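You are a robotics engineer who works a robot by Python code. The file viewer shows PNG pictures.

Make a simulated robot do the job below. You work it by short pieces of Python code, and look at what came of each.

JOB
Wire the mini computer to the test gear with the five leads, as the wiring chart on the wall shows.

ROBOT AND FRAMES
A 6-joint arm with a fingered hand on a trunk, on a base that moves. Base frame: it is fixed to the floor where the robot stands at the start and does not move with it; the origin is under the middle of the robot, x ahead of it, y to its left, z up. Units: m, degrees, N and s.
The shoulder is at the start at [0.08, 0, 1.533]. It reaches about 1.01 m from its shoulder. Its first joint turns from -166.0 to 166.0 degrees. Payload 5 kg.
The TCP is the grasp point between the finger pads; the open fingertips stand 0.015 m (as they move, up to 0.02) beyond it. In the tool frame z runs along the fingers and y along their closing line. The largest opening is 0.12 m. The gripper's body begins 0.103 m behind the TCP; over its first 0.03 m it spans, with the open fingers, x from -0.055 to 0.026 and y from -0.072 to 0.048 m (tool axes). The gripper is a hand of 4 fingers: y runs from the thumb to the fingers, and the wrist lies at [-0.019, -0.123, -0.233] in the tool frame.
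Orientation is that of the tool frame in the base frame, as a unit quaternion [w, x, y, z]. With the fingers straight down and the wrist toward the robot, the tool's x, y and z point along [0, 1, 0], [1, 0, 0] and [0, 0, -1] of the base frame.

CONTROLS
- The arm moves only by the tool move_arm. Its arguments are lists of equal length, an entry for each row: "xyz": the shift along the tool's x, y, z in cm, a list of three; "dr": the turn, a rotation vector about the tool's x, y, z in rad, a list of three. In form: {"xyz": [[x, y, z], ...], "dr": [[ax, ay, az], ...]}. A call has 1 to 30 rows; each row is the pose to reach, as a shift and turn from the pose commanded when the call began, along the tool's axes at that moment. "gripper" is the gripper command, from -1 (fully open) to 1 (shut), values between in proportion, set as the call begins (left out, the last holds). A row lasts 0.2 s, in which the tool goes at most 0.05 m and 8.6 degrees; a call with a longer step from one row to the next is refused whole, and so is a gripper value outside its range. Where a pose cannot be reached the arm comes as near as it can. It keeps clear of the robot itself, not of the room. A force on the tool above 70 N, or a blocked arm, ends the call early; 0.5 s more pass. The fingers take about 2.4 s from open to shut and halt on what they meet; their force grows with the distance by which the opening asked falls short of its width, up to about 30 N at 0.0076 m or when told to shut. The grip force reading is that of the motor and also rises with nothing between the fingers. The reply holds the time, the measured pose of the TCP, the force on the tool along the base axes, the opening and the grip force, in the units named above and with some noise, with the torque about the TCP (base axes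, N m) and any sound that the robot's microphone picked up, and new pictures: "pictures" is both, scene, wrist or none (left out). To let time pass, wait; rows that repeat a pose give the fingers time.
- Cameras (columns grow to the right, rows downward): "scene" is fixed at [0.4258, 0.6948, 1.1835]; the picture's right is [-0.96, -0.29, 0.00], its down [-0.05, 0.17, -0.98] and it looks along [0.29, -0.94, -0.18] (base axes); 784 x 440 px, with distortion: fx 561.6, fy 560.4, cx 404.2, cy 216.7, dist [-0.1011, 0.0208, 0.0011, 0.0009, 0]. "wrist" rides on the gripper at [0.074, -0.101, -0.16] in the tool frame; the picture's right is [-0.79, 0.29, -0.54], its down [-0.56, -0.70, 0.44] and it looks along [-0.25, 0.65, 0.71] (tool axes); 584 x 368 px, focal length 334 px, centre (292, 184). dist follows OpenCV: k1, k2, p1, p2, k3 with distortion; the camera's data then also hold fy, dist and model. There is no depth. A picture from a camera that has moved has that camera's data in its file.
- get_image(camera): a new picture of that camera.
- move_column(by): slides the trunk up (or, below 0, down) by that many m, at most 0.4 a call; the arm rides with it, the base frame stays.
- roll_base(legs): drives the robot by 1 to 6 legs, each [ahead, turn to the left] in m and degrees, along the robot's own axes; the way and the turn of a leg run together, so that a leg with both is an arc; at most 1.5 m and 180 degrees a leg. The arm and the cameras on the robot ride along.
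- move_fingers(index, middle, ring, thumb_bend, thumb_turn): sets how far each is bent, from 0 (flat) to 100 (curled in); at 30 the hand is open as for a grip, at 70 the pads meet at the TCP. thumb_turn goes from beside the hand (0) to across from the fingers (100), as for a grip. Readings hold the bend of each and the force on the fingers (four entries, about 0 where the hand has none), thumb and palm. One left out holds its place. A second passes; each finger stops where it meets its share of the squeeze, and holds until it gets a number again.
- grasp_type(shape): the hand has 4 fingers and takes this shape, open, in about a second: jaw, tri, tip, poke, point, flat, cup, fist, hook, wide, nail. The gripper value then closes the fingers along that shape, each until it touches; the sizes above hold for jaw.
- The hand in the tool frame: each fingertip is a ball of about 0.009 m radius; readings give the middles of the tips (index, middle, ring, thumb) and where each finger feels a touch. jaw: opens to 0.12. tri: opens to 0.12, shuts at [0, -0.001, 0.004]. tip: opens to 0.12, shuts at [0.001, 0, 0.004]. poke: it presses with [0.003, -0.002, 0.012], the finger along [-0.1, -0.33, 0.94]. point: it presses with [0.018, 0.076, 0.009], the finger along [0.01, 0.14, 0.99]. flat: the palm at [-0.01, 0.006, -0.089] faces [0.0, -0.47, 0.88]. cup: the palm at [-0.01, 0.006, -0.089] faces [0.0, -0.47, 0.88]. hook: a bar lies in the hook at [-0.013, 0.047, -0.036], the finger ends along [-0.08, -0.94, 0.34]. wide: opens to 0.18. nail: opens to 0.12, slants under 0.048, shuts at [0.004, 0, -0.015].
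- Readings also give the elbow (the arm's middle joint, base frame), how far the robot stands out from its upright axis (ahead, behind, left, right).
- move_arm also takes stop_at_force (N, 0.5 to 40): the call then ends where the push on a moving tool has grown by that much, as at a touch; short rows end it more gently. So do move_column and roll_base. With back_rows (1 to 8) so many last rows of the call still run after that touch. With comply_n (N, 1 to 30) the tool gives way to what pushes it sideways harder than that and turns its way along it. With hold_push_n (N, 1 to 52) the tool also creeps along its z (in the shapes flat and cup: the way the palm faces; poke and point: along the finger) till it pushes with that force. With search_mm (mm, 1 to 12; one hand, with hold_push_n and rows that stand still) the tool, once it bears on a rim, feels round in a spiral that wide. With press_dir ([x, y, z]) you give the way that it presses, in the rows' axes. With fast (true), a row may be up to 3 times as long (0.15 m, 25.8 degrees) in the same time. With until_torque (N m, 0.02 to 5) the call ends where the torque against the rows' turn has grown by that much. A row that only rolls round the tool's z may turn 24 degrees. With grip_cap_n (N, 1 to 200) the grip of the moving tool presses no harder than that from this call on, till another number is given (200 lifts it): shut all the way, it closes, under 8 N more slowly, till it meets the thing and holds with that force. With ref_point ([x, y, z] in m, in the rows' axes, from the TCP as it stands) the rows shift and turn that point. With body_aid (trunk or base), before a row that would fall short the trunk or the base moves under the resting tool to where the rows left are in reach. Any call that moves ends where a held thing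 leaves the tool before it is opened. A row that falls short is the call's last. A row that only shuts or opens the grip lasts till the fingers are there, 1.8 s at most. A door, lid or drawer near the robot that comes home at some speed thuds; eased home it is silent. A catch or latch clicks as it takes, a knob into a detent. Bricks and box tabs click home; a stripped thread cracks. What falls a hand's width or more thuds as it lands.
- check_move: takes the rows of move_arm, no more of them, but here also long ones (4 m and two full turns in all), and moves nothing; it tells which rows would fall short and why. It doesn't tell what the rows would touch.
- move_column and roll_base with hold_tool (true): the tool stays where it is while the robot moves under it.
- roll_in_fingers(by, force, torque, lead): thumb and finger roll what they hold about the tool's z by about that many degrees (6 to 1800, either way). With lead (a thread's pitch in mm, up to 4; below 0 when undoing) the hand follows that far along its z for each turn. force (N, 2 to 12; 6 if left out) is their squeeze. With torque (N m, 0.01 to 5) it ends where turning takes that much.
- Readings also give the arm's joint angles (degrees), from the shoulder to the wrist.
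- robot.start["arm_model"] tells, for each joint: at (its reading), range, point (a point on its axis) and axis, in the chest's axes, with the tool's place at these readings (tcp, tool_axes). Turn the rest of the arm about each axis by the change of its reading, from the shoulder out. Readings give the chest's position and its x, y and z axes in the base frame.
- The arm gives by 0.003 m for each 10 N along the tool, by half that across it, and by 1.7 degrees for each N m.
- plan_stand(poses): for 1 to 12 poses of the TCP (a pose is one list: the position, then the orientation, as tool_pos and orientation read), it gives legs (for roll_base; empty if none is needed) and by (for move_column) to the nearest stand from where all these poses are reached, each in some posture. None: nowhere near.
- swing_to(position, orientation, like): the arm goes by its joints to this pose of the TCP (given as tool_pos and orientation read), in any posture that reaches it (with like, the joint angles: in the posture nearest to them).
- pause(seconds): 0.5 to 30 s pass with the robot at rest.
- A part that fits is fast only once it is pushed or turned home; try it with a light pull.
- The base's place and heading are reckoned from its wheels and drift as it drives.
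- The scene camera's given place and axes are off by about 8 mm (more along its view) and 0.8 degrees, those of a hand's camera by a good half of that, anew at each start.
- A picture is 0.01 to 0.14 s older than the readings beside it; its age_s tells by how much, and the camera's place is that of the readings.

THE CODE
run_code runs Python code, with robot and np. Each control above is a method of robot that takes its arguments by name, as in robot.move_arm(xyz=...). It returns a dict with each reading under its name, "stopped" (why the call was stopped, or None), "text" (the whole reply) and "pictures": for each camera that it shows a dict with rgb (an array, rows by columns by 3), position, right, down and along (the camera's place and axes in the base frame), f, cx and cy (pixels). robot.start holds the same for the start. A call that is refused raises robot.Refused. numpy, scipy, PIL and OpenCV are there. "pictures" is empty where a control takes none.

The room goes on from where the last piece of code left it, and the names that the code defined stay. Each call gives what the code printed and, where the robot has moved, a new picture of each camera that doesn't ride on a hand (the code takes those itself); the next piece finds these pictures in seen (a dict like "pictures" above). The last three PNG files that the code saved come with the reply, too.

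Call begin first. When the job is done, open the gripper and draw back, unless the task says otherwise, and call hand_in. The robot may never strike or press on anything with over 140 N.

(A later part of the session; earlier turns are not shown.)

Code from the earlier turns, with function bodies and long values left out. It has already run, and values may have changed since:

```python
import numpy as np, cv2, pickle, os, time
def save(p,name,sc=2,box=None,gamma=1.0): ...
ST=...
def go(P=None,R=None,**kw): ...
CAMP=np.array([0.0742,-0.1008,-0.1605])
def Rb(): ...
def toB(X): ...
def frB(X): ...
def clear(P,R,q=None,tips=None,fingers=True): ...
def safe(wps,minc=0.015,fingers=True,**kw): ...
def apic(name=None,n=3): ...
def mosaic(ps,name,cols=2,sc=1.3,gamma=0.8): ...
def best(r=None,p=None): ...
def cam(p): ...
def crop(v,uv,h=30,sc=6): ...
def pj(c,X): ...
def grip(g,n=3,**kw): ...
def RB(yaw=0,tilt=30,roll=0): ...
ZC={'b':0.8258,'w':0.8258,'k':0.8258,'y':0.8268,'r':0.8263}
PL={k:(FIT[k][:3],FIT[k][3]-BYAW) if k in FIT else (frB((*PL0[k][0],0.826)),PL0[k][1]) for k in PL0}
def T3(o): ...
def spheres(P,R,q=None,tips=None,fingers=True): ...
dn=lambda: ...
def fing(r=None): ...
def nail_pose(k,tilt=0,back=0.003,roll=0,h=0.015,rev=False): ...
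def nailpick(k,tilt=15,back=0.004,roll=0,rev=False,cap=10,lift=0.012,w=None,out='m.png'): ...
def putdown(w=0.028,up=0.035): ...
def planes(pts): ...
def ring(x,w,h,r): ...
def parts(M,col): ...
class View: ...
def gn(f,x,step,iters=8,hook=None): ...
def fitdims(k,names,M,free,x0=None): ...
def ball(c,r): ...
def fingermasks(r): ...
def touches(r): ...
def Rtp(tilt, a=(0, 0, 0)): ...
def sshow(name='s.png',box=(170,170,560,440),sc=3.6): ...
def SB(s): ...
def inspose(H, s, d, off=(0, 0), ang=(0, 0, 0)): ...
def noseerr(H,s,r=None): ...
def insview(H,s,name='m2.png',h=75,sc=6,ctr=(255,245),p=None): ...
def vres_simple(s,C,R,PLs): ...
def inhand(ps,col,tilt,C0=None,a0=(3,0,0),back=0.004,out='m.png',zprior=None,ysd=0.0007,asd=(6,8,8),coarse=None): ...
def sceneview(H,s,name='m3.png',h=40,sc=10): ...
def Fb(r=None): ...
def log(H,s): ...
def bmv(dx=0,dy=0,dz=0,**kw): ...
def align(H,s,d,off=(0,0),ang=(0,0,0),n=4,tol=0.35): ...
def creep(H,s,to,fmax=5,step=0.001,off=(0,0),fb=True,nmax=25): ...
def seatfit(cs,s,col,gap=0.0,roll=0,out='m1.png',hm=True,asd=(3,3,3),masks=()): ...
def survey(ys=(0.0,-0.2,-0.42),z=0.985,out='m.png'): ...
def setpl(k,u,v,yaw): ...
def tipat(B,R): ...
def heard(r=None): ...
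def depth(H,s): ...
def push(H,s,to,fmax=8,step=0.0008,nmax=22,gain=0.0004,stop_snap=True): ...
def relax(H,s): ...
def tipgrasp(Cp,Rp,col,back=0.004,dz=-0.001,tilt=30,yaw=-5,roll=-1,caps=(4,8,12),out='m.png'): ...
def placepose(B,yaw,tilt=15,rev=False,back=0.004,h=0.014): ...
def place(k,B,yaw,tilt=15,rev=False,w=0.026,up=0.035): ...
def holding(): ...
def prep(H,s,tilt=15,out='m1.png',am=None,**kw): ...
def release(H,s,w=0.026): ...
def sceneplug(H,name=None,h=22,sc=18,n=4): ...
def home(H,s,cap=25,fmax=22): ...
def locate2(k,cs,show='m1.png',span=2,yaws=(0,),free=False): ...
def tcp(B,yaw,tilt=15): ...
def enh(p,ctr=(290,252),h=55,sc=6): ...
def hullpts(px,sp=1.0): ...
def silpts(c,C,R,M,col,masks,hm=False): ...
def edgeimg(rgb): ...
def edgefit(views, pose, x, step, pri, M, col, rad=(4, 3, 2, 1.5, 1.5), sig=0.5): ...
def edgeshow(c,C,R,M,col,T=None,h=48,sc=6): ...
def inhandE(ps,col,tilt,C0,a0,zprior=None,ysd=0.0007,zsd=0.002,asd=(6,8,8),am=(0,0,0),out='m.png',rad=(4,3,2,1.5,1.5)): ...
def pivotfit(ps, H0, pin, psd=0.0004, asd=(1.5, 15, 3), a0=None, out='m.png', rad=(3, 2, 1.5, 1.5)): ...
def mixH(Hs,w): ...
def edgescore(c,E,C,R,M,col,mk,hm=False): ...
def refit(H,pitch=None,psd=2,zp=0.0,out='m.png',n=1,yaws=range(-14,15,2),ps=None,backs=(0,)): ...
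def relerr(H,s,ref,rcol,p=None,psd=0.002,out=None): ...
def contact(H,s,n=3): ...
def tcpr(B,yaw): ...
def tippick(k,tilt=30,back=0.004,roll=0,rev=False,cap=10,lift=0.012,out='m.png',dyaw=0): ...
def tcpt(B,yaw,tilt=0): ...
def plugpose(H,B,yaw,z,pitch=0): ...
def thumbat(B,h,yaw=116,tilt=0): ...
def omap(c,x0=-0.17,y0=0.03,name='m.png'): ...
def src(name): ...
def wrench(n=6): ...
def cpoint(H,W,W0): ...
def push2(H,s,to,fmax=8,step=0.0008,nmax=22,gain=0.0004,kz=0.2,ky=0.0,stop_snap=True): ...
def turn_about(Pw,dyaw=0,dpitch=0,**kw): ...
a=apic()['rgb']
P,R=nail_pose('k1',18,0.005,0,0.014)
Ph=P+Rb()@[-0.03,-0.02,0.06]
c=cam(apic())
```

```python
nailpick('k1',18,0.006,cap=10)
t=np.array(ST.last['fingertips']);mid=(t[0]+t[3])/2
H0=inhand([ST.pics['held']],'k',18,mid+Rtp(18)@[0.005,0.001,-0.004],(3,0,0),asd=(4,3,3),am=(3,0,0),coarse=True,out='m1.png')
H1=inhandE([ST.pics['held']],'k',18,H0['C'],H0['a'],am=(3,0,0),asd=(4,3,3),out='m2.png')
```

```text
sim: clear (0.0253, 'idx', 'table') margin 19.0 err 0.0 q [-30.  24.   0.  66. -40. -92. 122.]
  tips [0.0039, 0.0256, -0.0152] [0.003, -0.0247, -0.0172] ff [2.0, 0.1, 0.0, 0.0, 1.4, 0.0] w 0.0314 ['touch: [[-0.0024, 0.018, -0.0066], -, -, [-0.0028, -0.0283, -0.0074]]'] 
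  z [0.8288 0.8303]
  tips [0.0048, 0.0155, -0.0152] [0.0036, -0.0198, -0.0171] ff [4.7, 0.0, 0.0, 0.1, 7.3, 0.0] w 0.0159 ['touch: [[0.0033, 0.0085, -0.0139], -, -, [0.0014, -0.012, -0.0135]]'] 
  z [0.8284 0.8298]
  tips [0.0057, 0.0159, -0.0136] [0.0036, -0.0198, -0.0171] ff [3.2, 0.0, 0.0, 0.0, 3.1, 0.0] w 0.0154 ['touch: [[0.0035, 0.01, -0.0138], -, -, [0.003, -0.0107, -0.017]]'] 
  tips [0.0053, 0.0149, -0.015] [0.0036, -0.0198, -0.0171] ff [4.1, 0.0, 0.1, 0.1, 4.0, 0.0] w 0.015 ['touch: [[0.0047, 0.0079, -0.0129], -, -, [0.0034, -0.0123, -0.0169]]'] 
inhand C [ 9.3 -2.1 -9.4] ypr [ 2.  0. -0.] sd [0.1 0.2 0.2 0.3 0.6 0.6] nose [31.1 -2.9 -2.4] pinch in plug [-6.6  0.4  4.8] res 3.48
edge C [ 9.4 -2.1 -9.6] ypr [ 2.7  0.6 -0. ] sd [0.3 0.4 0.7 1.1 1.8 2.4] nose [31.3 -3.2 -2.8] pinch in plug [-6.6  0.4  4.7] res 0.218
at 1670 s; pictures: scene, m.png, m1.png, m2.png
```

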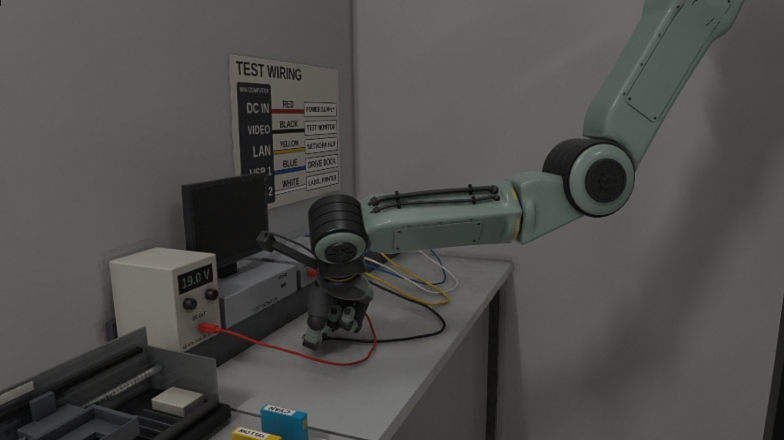

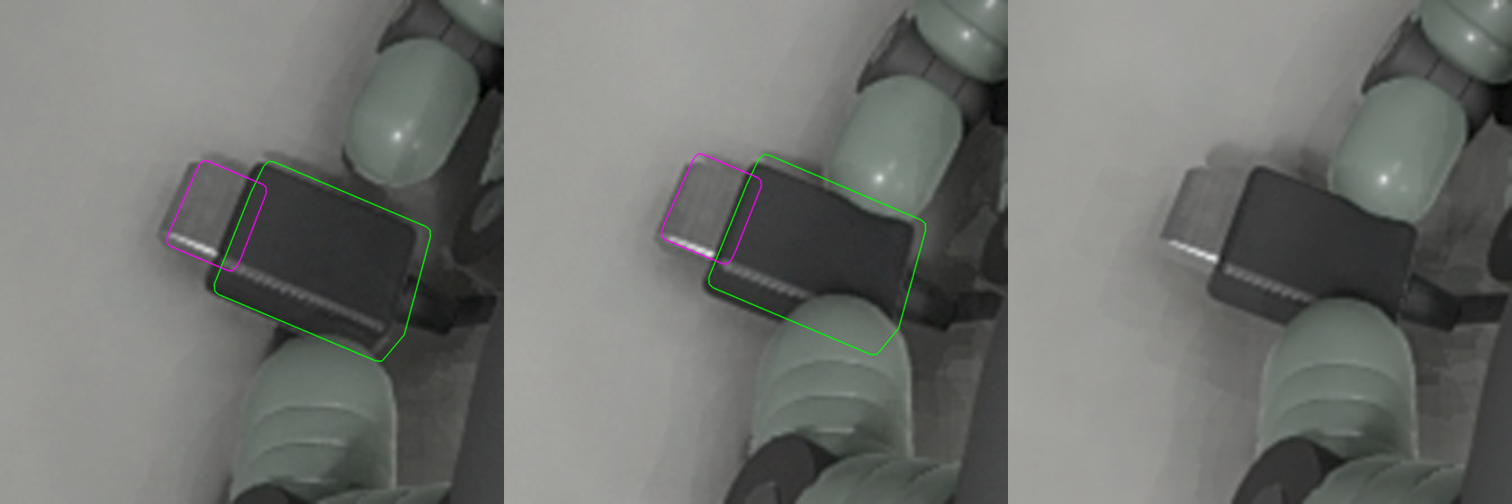

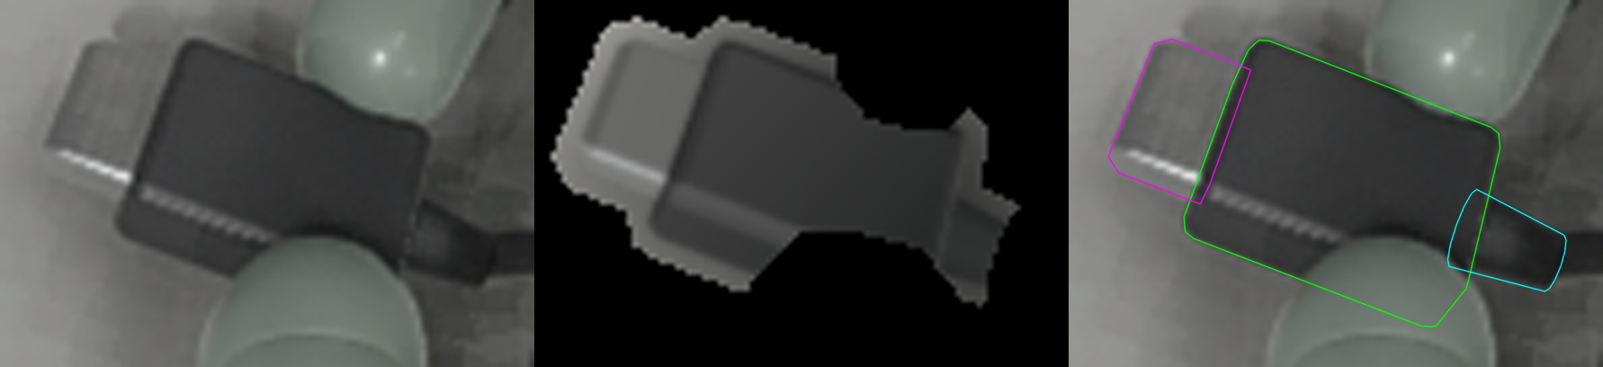

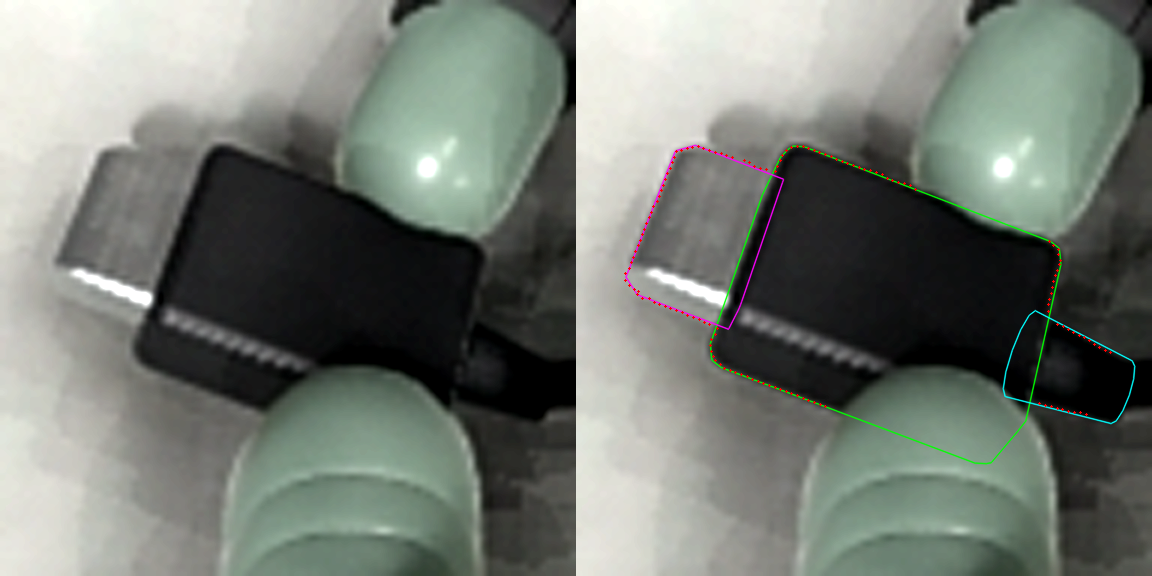

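```python
H=mixH([H0,H1],[1,1]);s='mon'
safe([tcp((-0.075,-0.10,0.865),2,18),inspose(H,s,-0.025,(0.008,0.0)),inspose(H,s,-0.014,(0.0005,0.0005))],quiet=True,minc=0.004,step=0.012,dstep=5,hold=2);fing();log(H,s)
p=apic('held')
H2=inhandE([p],'k',18,H['C'],H['a'],am=H['a'],asd=(4,4,3),zprior=0.0042,zsd=0.001,out='m1.png')
H3=inhand([p],'k',18,H2['C'],H2['a'],asd=(4,4,3),am=H['a'],zprior=0.0042,out=None)
insview(H2,s,p=p);sshow()
```

```text
sim: clear (0.0246, 'idx', 'table') margin 19.5 err 0.0 q [-22.  31.   0.  61. -40. -94. 119.]
  tips [0.0053, 0.0149, -0.015] [0.0036, -0.0198, -0.0171] ff [4.0, 0.0, 0.1, 0.1, 4.0, 0.0] w 0.015 ['touch: [[0.0045, 0.0078, -0.0136], -, -, [0.0036, -0.0129, -0.0175]]'] 
nose [-13.7  -1.4  -1.4] ang [-0.1 -0.2  0.1] F [ 0.1  0.3 -0.2] ff 4.0 4.0 tips [  5.3  14.9 -15.    3.6 -19.8 -17.1]  
edge C [ 9.3 -2.1 -9.4] ypr [2.5 2.2 1.8] sd [0.2 0.4 0.6 1.1 1.8 2.1] nose [31.4 -3.1 -3.2] pinch in plug [-6.5  0.6  5. ] res 0.216
inhand C [ 9.4 -2.2 -9.6] ypr [ 2.6  1.2 -1. ] sd [0.1 0.1 0.2 0.3 0.4 0.5] nose [31.4 -3.2 -2.9] pinch in plug [-6.6  0.3  4.8] res 3.3
at 1673 s; pictures: scene, m1.png, m2.png, s.png
```

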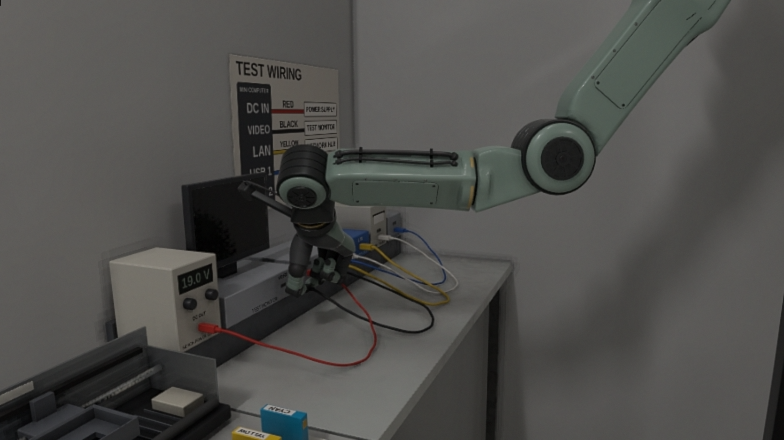

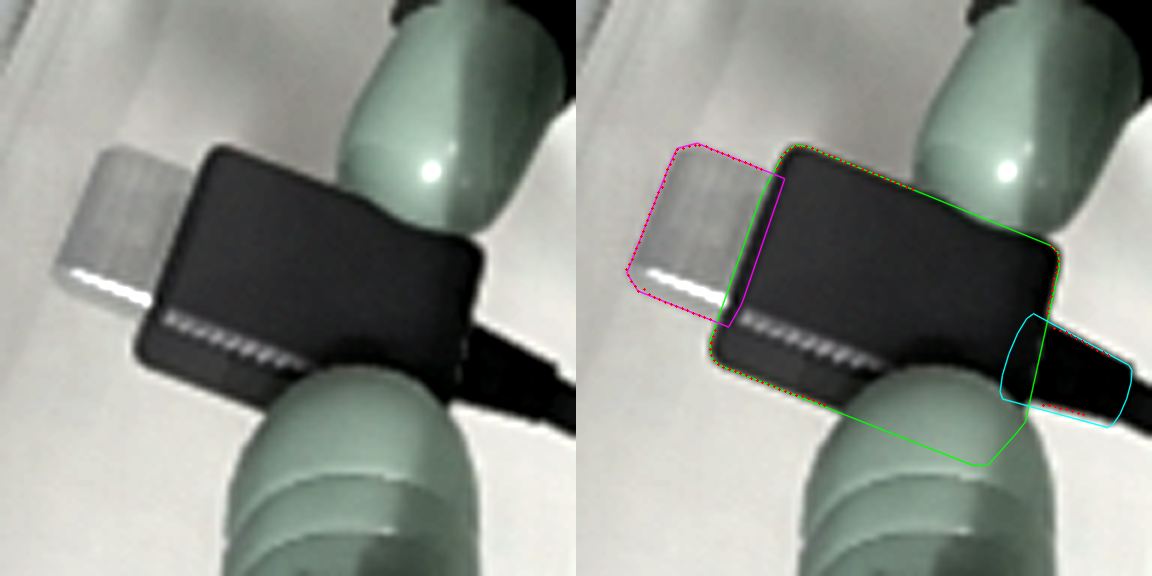

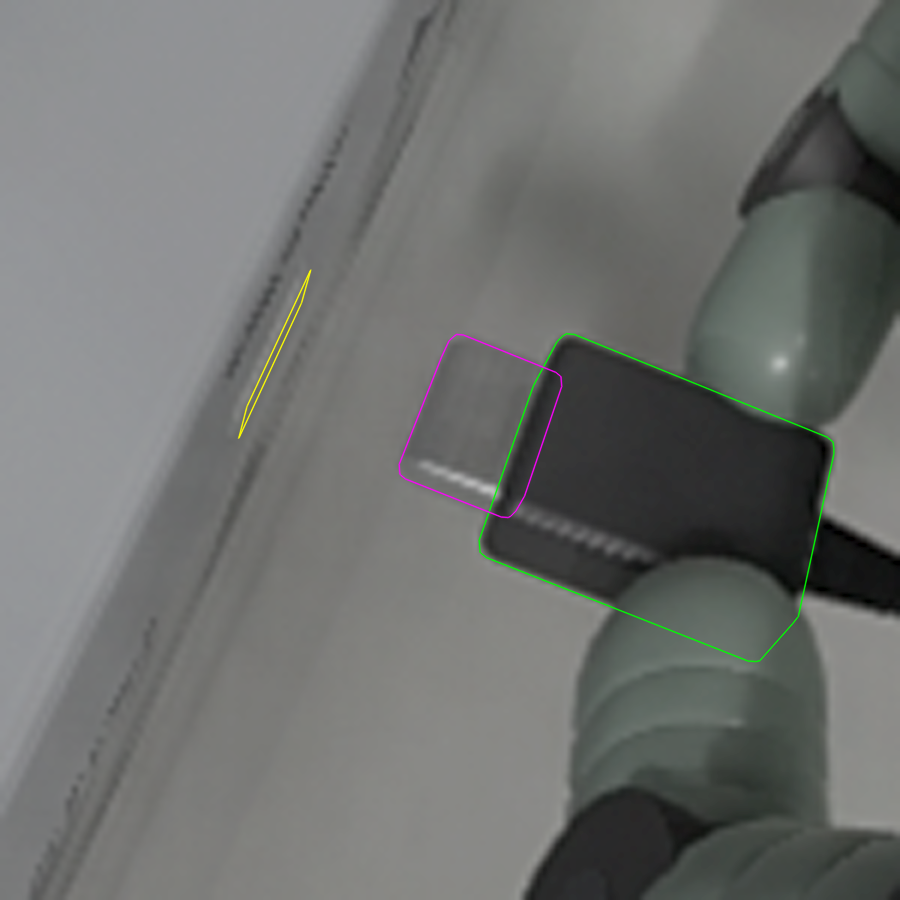

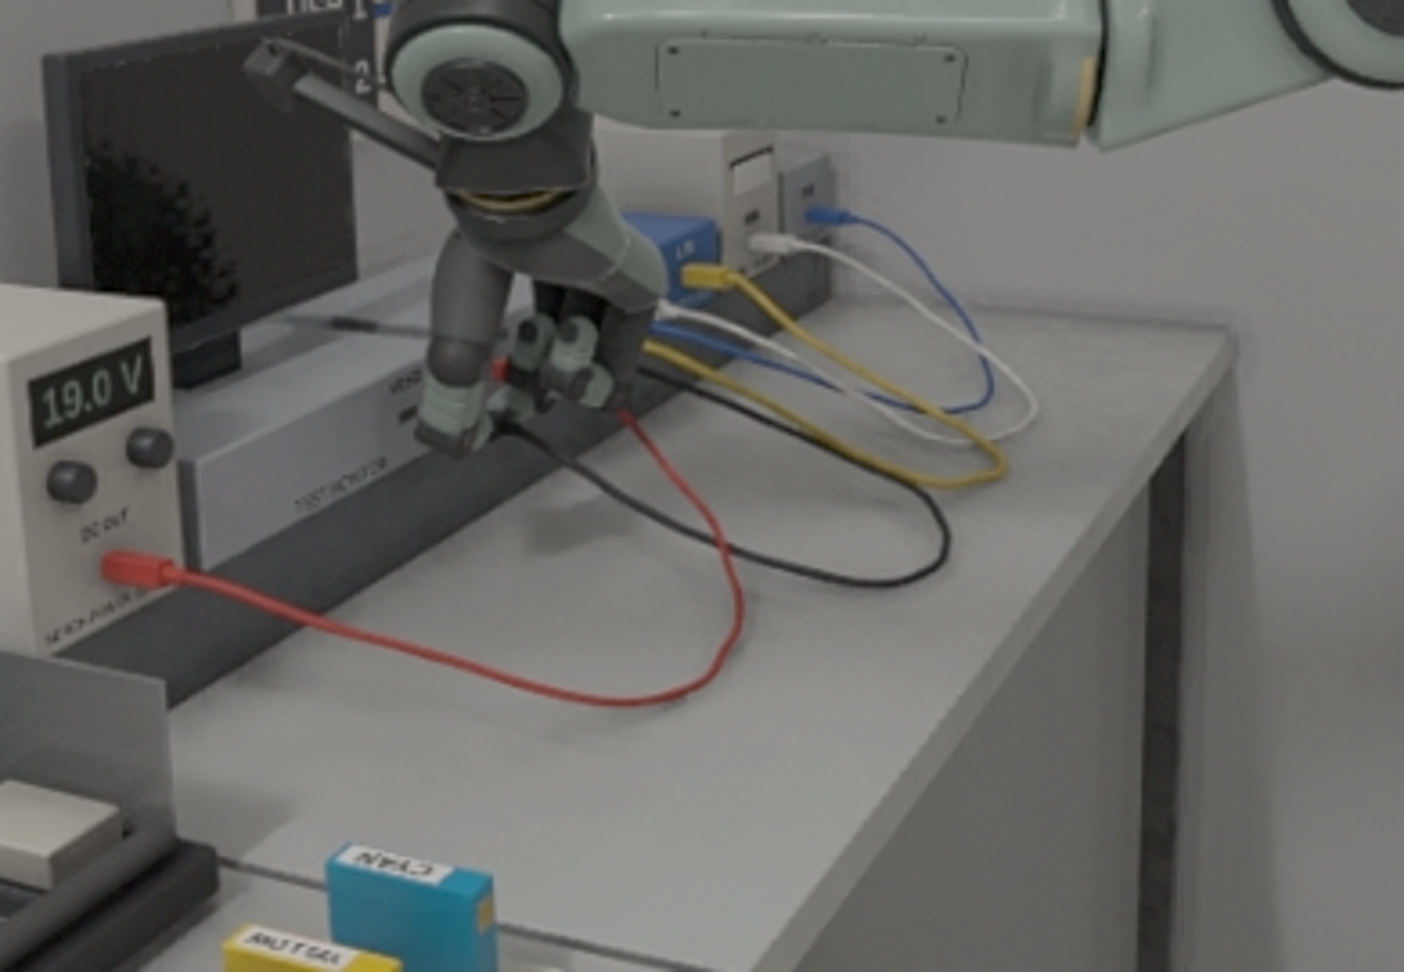

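```python
H=mixH([H2,H3],[1,1.3]);OFF=(0.0004,0.0007)
align(H,s,-0.003,off=OFF);creep(H,s,0.006,fmax=1.8,off=OFF)
push2(H,s,0.010,fmax=4.5,kz=0.16)
p1=apic('held')
grip(1,3,grip_cap_n=14);log(H,s)
push2(H,s,0.011,fmax=7.5,kz=0.18)
p=apic('held')
Hp=inhandE([p],'k',18,H['C']+H['R']@[-0.0015,0,0],H['a'],am=H['a'],asd=(4,8,3),zprior=0.0047,zsd=0.0007,out='m1.png');print(noseerr(Hp,s))
mosaic([insview(H,s,None,h=55,sc=7,ctr=(262,245),p=p1),insview(H,s,None,h=55,sc=7,ctr=(262,245),p=p)],'m.png',2,1,1)
```

```text
nose [-3.3  0.7  0.4] ang [0.1 0.1 0.4] F [ 0.1  0.1 -0.1] ff 4.6 4.6 tips [  4.   14.5 -13.1   3.6 -19.8 -17.1]  
nose [-1.6  0.3  1.3] ang [0.1 0.1 0.4] F [-0.2  0.2  0.1] ff 4.5 4.6 tips [  4.   14.5 -13.1   3.6 -19.8 -17.1]  
nose [-1.   0.5 -0.2] ang [0.2 0.1 0.4] F [-0.   0.1 -0.1] ff 4.5 4.6 tips [  4.   14.5 -13.1   3.6 -19.8 -17.1]  
nose [ 0.2 -0.2  0.6] ang [0.1 0.  0.4] F [-0.4  0.  -0.3] ff 4.5 4.5 tips [  4.   14.5 -13.1   3.6 -19.8 -17.1]  
nose [ 0.2 -0.2  0.6] ang [0.1 0.  0.4] F [-0.  -0.1 -0. ] ff 4.5 4.6 tips [  4.   14.5 -13.1   3.6 -19.8 -17.1]  
nose [2.  0.5 2.2] ang [0.1 0.2 0.4] F [-0.9 -0.2 -0.1] ff 4.8 4.4 tips [  4.   14.5 -13.1   3.6 -19.8 -17.1]  
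nose [2.3 0.4 1.9] ang [0.1 0.1 0.4] F [-1.9 -0.6  0.3] ff 4.9 4.4 tips [  4.   14.5 -13.1   3.6 -19.8 -17.1]  
d 3.0 nose [3.5 0.2 2.6] ang [0.1 0.2 0.5] F [-2.6 -0.1  0.2] ff 8.5 8.2 tips [  4.9  15.2 -14.2   3.3 -18.4 -17.1]  
d 3.7 nose [4.4 0.3 1.5] ang [0.1 0.2 0.4] F [-3.7  0.4  0.6] ff 9.1 9.2 tips [  4.9  15.2 -14.2   3.3 -18.4 -17.1]  
d 3.7 nose [4.4 0.3 1.5] ang [0.1 0.2 0.4] F [-3.9  0.4  0.8] ff 9.0 9.2 tips [  4.9  15.2 -14.2   3.3 -18.4 -17.1]  
d 4.1 nose [5.  0.5 1.3] ang [0.1 0.1 0.4] F [-5.3 -0.2  0.9] ff 9.2 9.1 tips [  4.9  15.2 -14.2   3.3 -18.4 -17.1]  
nose [5.  0.5 1.2] ang [0.1 0.1 0.4] F [-5.5  0.2  0.6] ff 12.4 12.3 tips [  4.9  15.2 -14.2   3.3 -18.4 -17.1]  
d 4.0 nose [5.1 0.6 0.9] ang [0.1 0.1 0.4] F [-6.6 -0.4  0.7] ff 12.2 11.7 tips [  4.9  15.2 -14.2   3.3 -18.4 -17.1]  
d 4.0 nose [5.1 0.6 0.9] ang [0.1 0.1 0.4] F [-6.5 -0.3  0.3] ff 12.2 11.8 tips [  4.9  15.2 -14.2   3.3 -18.4 -17.1]  
d 4.8 nose [6.  0.9 1.3] ang [0.1 0.1 0.4] F [-7.  -1.3  0.2] ff 12.8 11.8 tips [  4.9  15.2 -14.2   3.3 -18.4 -17.1]  
d 4.6 nose [ 6.  -0.2 -0. ] ang [0.1 0.  0.4] F [-8.  -0.6  1.2] ff 13.0 12.8 tips [  4.9  15.2 -14.2   3.3 -18.4 -17.1]  
edge C [ 7.7 -1.6 -9.4] ypr [4.6 2.9 1.4] sd [0.3 0.4 0.6 1.4 2.3 2.2] nose [29.8 -3.5 -3.5] pinch in plug [-5.1  0.3  5.1] res 0.21
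(array([ 4.3019,  0.1096, -0.0605]), array([2.0344, 1.3307, 1.6252]))
at 1688 s; pictures: scene, m1.png, m.png
```

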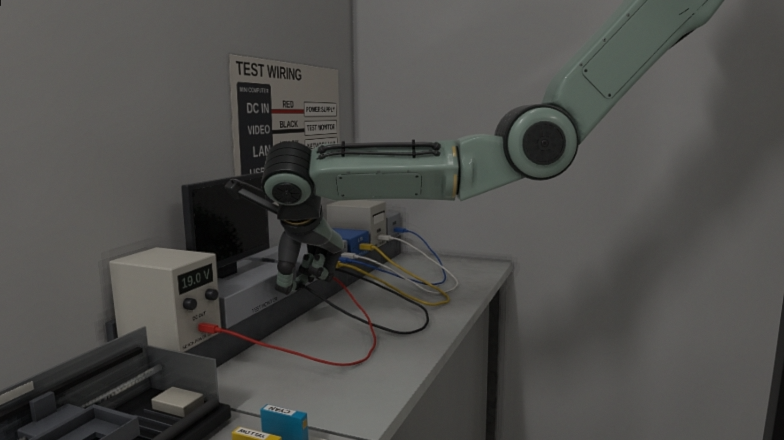

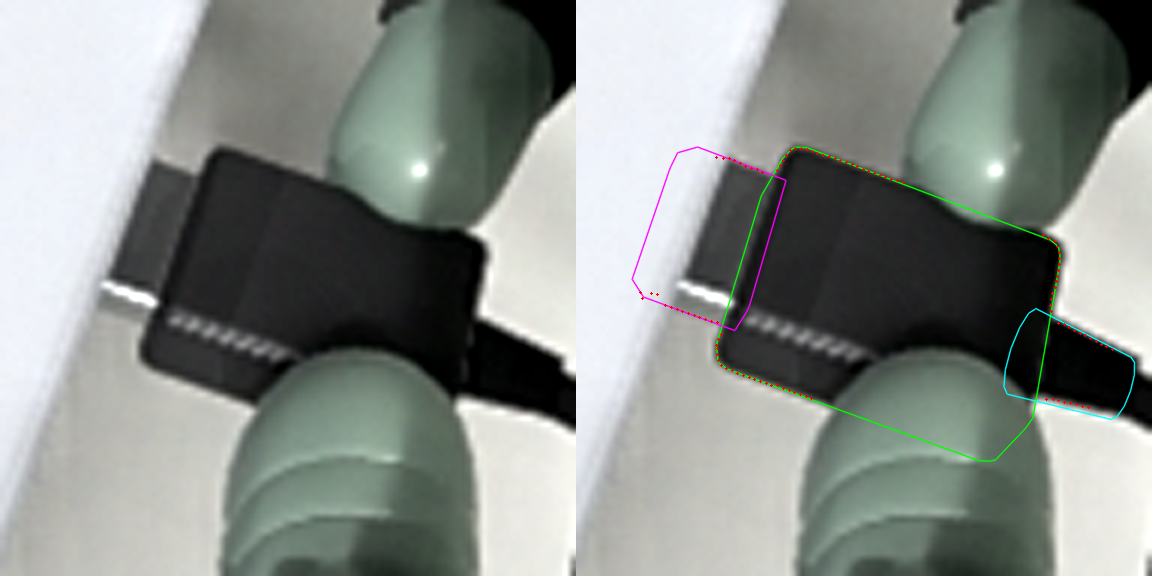

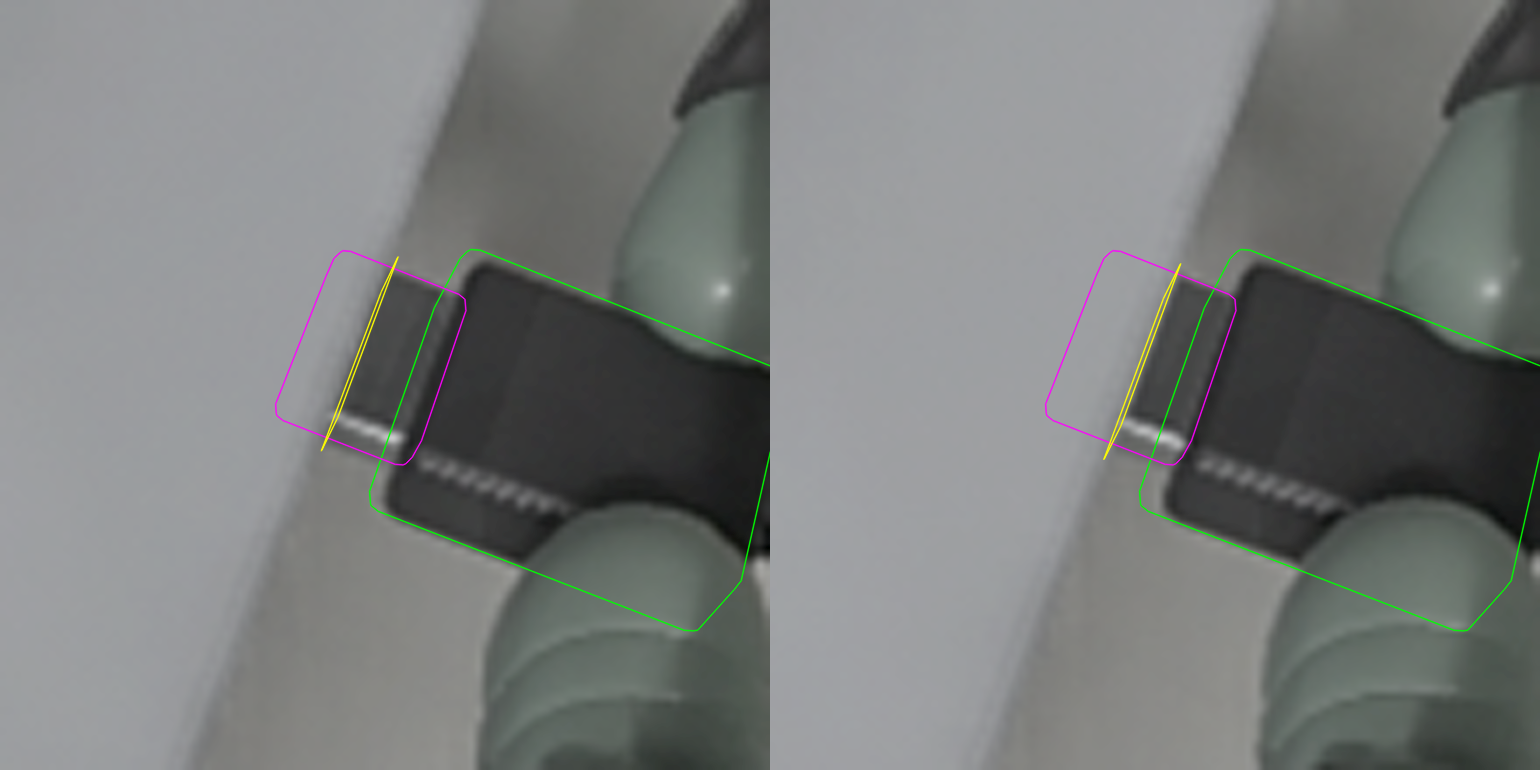

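```python
H=Hp
grip(1,3,grip_cap_n=16);log(H,s)
r=push2(H,s,0.012,fmax=10.8,kz=0.17,nmax=8)
p=apic('held')
Hp=inhandE([p],'k',18,H['C'],H['a'],am=H['a'],asd=(4,8,3),zprior=0.0049,zsd=0.0007,out='m1.png');print(noseerr(Hp,s));fing()
print(clear(*best(),q=np.array(ST.last['joint angles'])))
```

```text
nose [4.6 0.3 0.5] ang [2.  1.4 1.7] F [-8.4  0.1  1. ] ff 14.9 14.7 tips [  5.4  15.3 -14.6   3.3 -18.4 -17.1]  
d 3.7 nose [5.5 0.6 0.8] ang [2.1 1.4 1.6] F [-10.4   0.1   0.8] ff 14.8 14.8 tips [  5.4  15.3 -14.6   3.3 -18.4 -17.1]  
d 3.6 nose [ 5.5  0.5 -0.2] ang [2.1 1.3 1.6] F [-11.    0.3   0.9] ff 14.8 15.2 tips [  5.4  15.3 -14.6   3.3 -18.4 -17.1]  
edge C [ 7.6 -1.8 -9.6] ypr [5.4 3.8 2.3] sd [0.3 0.4 0.6 1.2 2.1 2.1] nose [29.8 -3.9 -4. ] pinch in plug [-4.7  0.3  5.2] res 0.171
(array([5.2942, 0.9744, 0.3353]), array([2.9201, 2.2716, 2.528 ]))
  tips [0.0054, 0.0153, -0.0146] [0.0033, -0.0184, -0.0171] ff [14.8, 0.1, 0.1, 0.0, 15.2, 0.0] w 0.0139 ['touch: [[0.0011, 0.0083, -0.0118], -, -, [0.0025, -0.0115, -0.0156]]'] 
(0.0116, 'dip', 'monb')
at 1691 s; pictures: scene, m1.png
```

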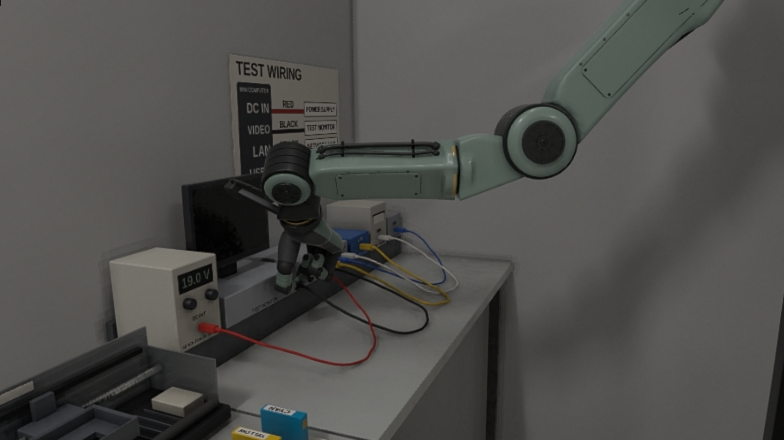

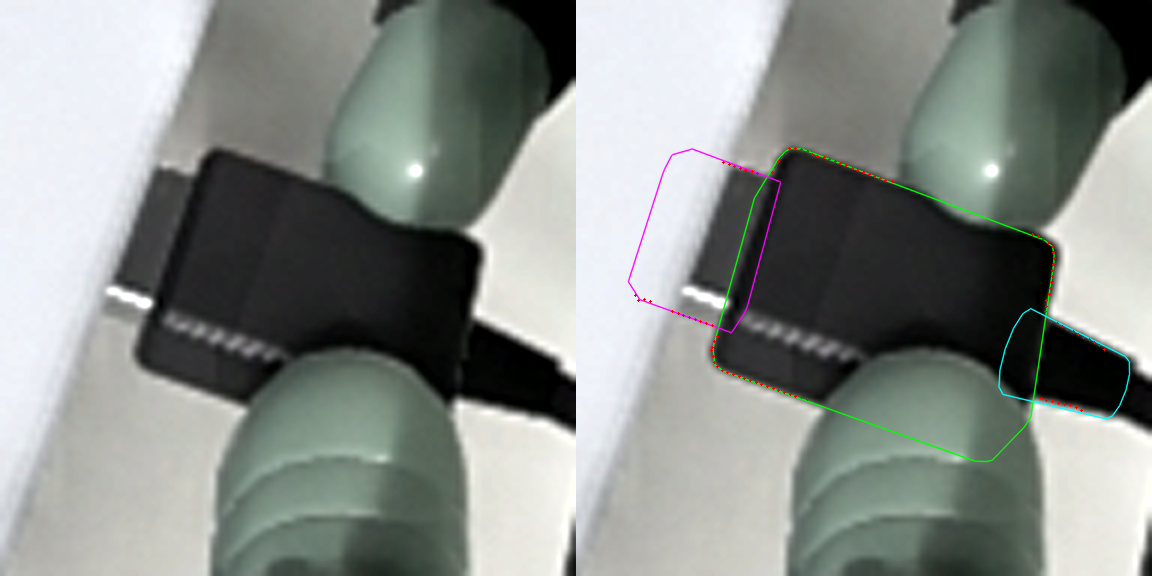

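```python
H=Hp;P,R=best()
turn_about(P+R@H['nose']+Rb()@[-0.003,0,0],-2.4,-1.0,dstep=0.8,hold=3);log(H,s)
r=push2(H,s,0.014,fmax=14.5,kz=0.13,nmax=10);print('snap',r)
p=apic('held')
Hp=inhandE([p],'k',18,H['C'],H['a'],am=H['a'],asd=(4,8,3),zprior=0.0049,zsd=0.0007,out='m1.png');print(noseerr(Hp,s));fing()
print(clear(*best(),q=np.array(ST.last['joint angles'])))
```

```text
nose [5.8 0.3 0.8] ang [0.3 1.3 2.5] F [-9.   0.5  1.2] ff 14.7 15.1 tips [  5.4  15.3 -14.6   1.7 -19.4 -16.9]  
d 4.0 nose [6.  0.1 0.4] ang [0.4 1.2 2.4] F [-11.7   0.8   0.3] ff 14.9 15.1 tips [  5.4  15.3 -14.6   1.7 -19.4 -16.9]  
d 4.5 nose [6.5 0.5 0.1] ang [0.3 1.3 2.5] F [-11.6   0.9   1.3] ff 14.7 15.3 tips [  5.4  15.3 -14.6   1.7 -19.4 -16.9]  
d 4.7 nose [6.9 0.8 0. ] ang [0.3 1.3 2.5] F [-13.    1.1   1.5] ff 14.4 14.7 tips [  5.4  15.3 -14.6   3.3 -19.5 -17.5]  
d 4.7 nose [ 7.   0.8 -0.1] ang [0.3 1.3 2.5] F [-13.5   0.3   1.3] ff 14.5 14.4 tips [  5.4  15.3 -14.6   3.3 -19.5 -17.5]  
d 7.1 nose [9.  1.7 0. ] ang [0.3 1.3 2.4] F [-11.1  -0.    1.3] ff 14.1 14.0 tips [  5.4  15.3 -14.6   3.3 -18.7 -16.6]  
d 8.1 nose [10.2  1.   0.2] ang [0.3 1.3 2.5] F [-12.    0.8   1.2] ff 14.2 14.3 tips [  5.4  15.3 -14.6   3.3 -18.7 -16.6] ['heard: snap'] 
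snap True
edge C [ 7.1 -1.6 -9.8] ypr [5.9 5.7 3.2] sd [0.3 0.4 0.6 1.3 2.1 2.4] nose [29.4 -3.9 -4.9] pinch in plug [-3.9  0.6  5.1] res 0.186
(array([9.6079, 1.0054, 0.9149]), array([0.8093, 3.097 , 3.3754]))
  tips [0.0054, 0.0153, -0.0146] [0.0033, -0.0187, -0.0166] ff [14.2, 0.0, 0.0, 0.0, 14.3, 0.0] w 0.0135 ['touch: [[0.0025, 0.0096, -0.013], -, -, [0.0034, -0.0107, -0.0159]]'] 
(0.005, 'thip', 'monb')
at 1698 s; pictures: scene, m1.png
```

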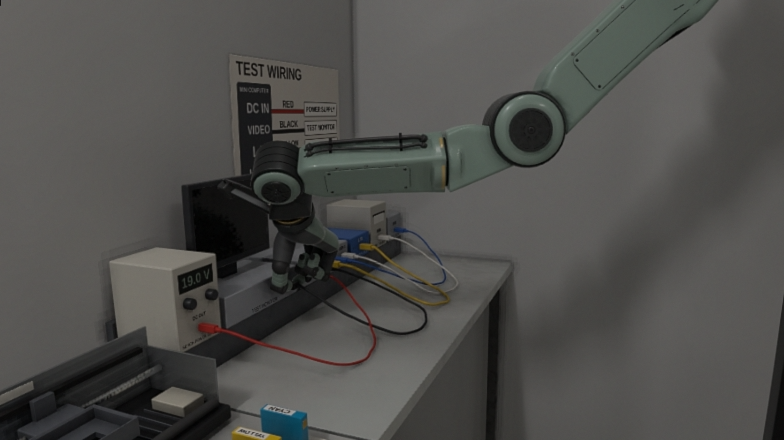

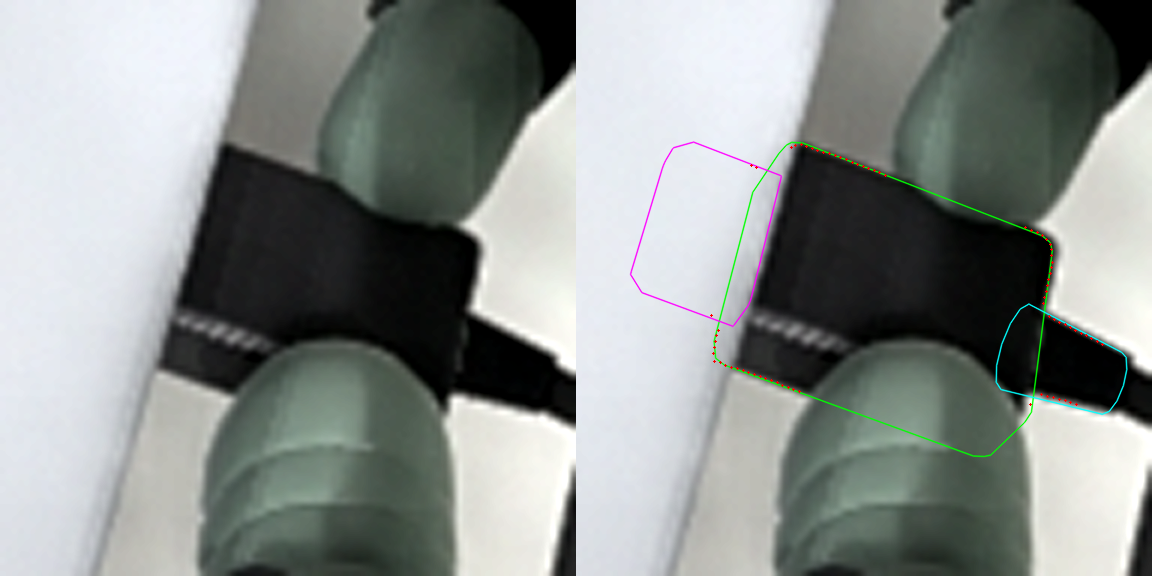

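```python
H=Hp
push2(H,s,0.03,fmax=14,step=0.0009,nmax=3,kz=0.08,stop_snap=False)
relax(H,s);relax(H,s)
grip(1,3,grip_cap_n=5)
release(H,s,0.029)
y=SB('mon')[1]
safe([(frB((-0.08,y-0.03,0.955)),RB(10,42))],quiet=True,hold=2)
c=cam(apic())
seatfit([c],'mon','k',psd=0.001,out='m1.png')
for s_,col in(('dc','r'),('vid','k'),('lan','y')): seatfit([c],s_,col,psd=0.001,out=None)
save(c['rgb'],'m.png',2)
```

```text
d 7.7 nose [9.7 1.  0.4] ang [0.8 3.2 3.4] F [-11.6   0.6   1.8] ff 14.2 14.4 tips [  5.4  15.3 -14.6   3.3 -18.7 -16.6]  
d 8.0 nose [10.2  1.1  0.7] ang [0.7 3.1 3.3] F [-13.   -0.2   1.3] ff 14.6 14.0 tips [  5.4  15.3 -14.6   3.3 -18.7 -16.6]  
d 8.5 nose [10.9  1.2  0.3] ang [0.8 3.1 3.3] F [-14.6  -1.4   0.7] ff 15.4 13.7 tips [  5.4  15.3 -14.6   3.3 -18.7 -16.6]  
nose [7.9 1.4 1.2] ang [0.9 3.2 3.4] F [-1.1 -0.7 -1.8] ff 14.1 13.7 tips [  5.4  15.3 -14.6   5.5 -19.3 -17.8]  
nose [7.  1.3 0.8] ang [0.8 3.1 3.5] F [ 0.6  0.2 -0.2] ff 8.6 8.8 tips [  5.4  15.3 -14.6   5.5 -19.3 -17.8]  
nose [8.  1.6 1.1] ang [0.8 3.1 3.5] F [-0.5 -0.3 -0.7] ff 3.4 2.7 tips [  3.8  15.6 -14.1   3.8 -19.7 -17.1]  
nose [8.8 1.9 2.2] ang [0.8 3.2 3.5] F [-0.2 -0.3 -0.2] ff 0.0 0.1 tips [  4.   24.1 -14.6   3.7 -25.3 -16.4]  
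sim: clear (0.0581, 'dip', 'pc') margin 15.2 err 0.0 q [-22.   8.   0.  99. -46. -79. 115.]
seat mon front [ 0.7  0.6 -0.1] ypr [-3.1  0.4  1.2]
seat dc front [1.3 0.8 0. ] ypr [-2.4  1.7  1.2]
seat vid front [ 1.7 -0.2 -0.5] ypr [-0.7 -0.8  0.9]
seat lan front [2.4 0.7 0.3] ypr [ 2.  -0.8  0.2]
at 1714 s; pictures: scene, m1.png, m.png
```

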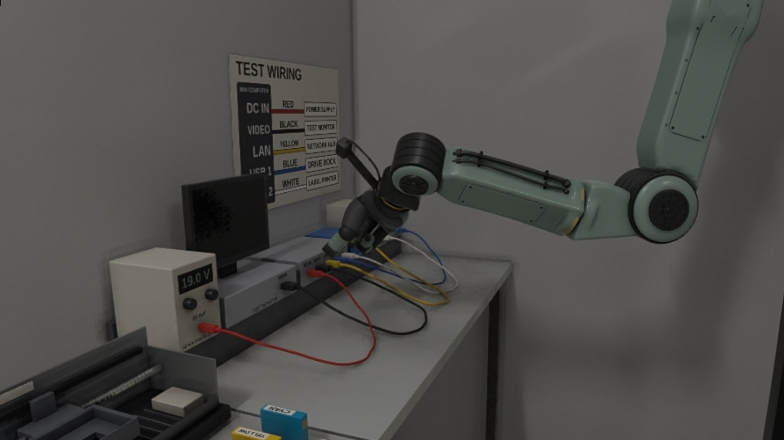

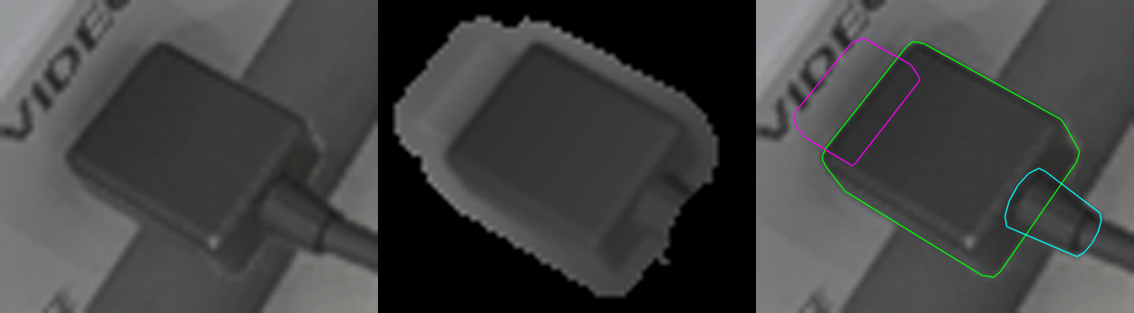

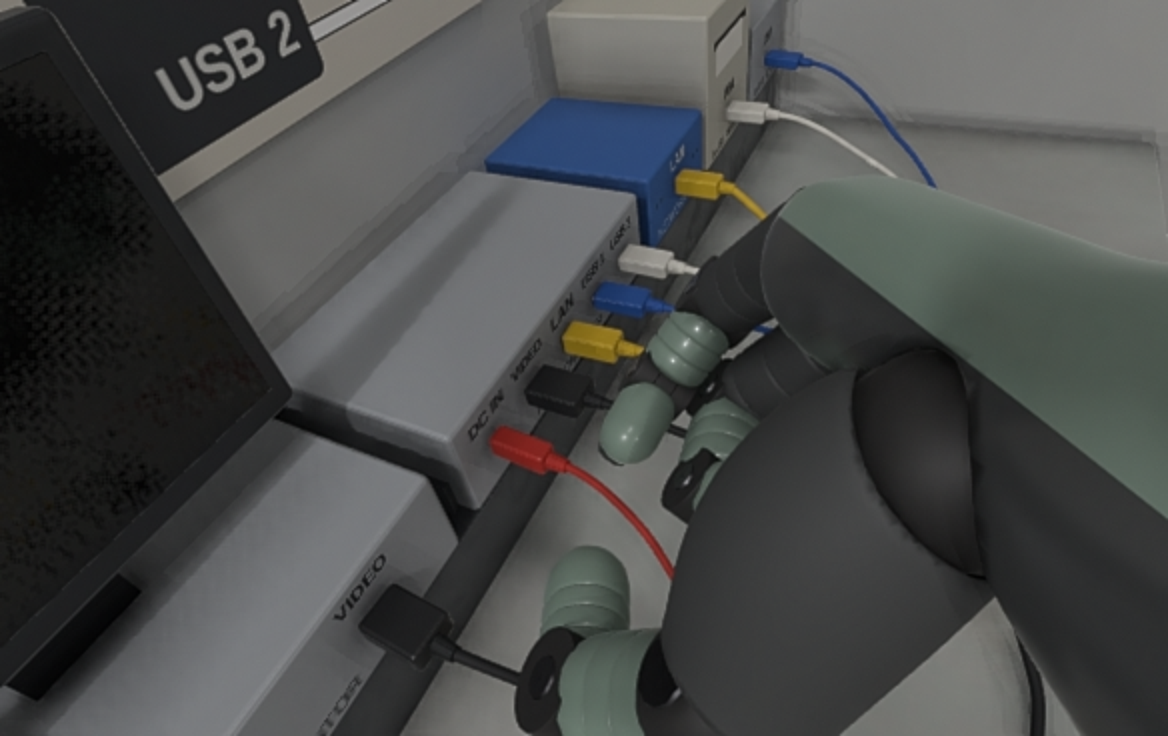

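```python
COL=dict(ps='r',mon='k',dc='r',vid='k',lan='y',u1='b',u2='w',hub='y',prn='w',dock='b')
def campose(x,y,z,R): return frB((x,y,z))-R@CAMP,R
ims={}
for grp,yc,zc in((('mon',),-0.06,1.115),(('dc','vid','lan'),-0.17,1.11),(('u1','u2'),-0.26,1.11),(('hub',),-0.36,1.11),(('prn','dock'),-0.48,1.12)):
    try:
        safe([campose(-0.022,yc,zc,RB(3,24))],quiet=True,hold=2,minc=0.02)
    except Exception as e:
        print(grp,e);continue
    c=cam(apic())
    for s_ in grp:
        seatfit([c],s_,COL[s_],psd=0.001,out=None,x0=[0.001,0,0,0,0,0])
        ctr=pj(c,frB(SB(s_)+[-0.01,0,0])[None])[0]
        im=crop(c,ctr,30,6);im=(255*(im/255.)**0.6).astype(np.uint8).copy();cv2.putText(im,s_,(5,25),0,0.9,(0,255,0),2);ims[s_]=im
mosaic(list(ims.values()),'m.png',5,0.9,1)
```

```text
sim: clear (0.0265, 'idx', 'pc') margin 23.0 err 0.0 q [-20.  28.   0.  74. -42. -92. 111.]
seat mon front [ 0.4  0.3 -0.3] ypr [-3.3 -1.1  2.1]
sim: clear (0.0223, 'idx', 'pc') margin 24.6 err 0.0 q [ -9.  23.   0.  81. -40. -86. 101.]
seat dc front [1.2 0.4 0.5] ypr [-2.7  1.4  1.2]
seat vid front [ 0.9 -0.4 -0.5] ypr [ 0.  -0.   1.1]
seat lan front [ 2.3  0.1 -0. ] ypr [ 1.5 -0.4  2.5]
sim: clear (0.0223, 'idx', 'pc') margin 30.3 err 0.0 q [  1.  22.   0.  83. -36. -81.  94.]
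seat u1 front [ 1.2 -0.1  0.5] ypr [0.6 0.3 3.2]
seat u2 front [2.4 0.4 0.1] ypr [2.7 0.1 0.6]
sim: clear (0.0087, 'dip', 'prn') margin 35.9 err 0.0 q [ 12.  23.   0.  81. -32. -75.  85.]
('hub',) unsafe path
sim: clear (0.0087, 'dip', 'prn') margin 35.9 err 0.0 q [ 24.  28.   0.  74. -26. -68.  75.]
('prn', 'dock') unsafe path
at 1718 s; pictures: scene, m.png
```

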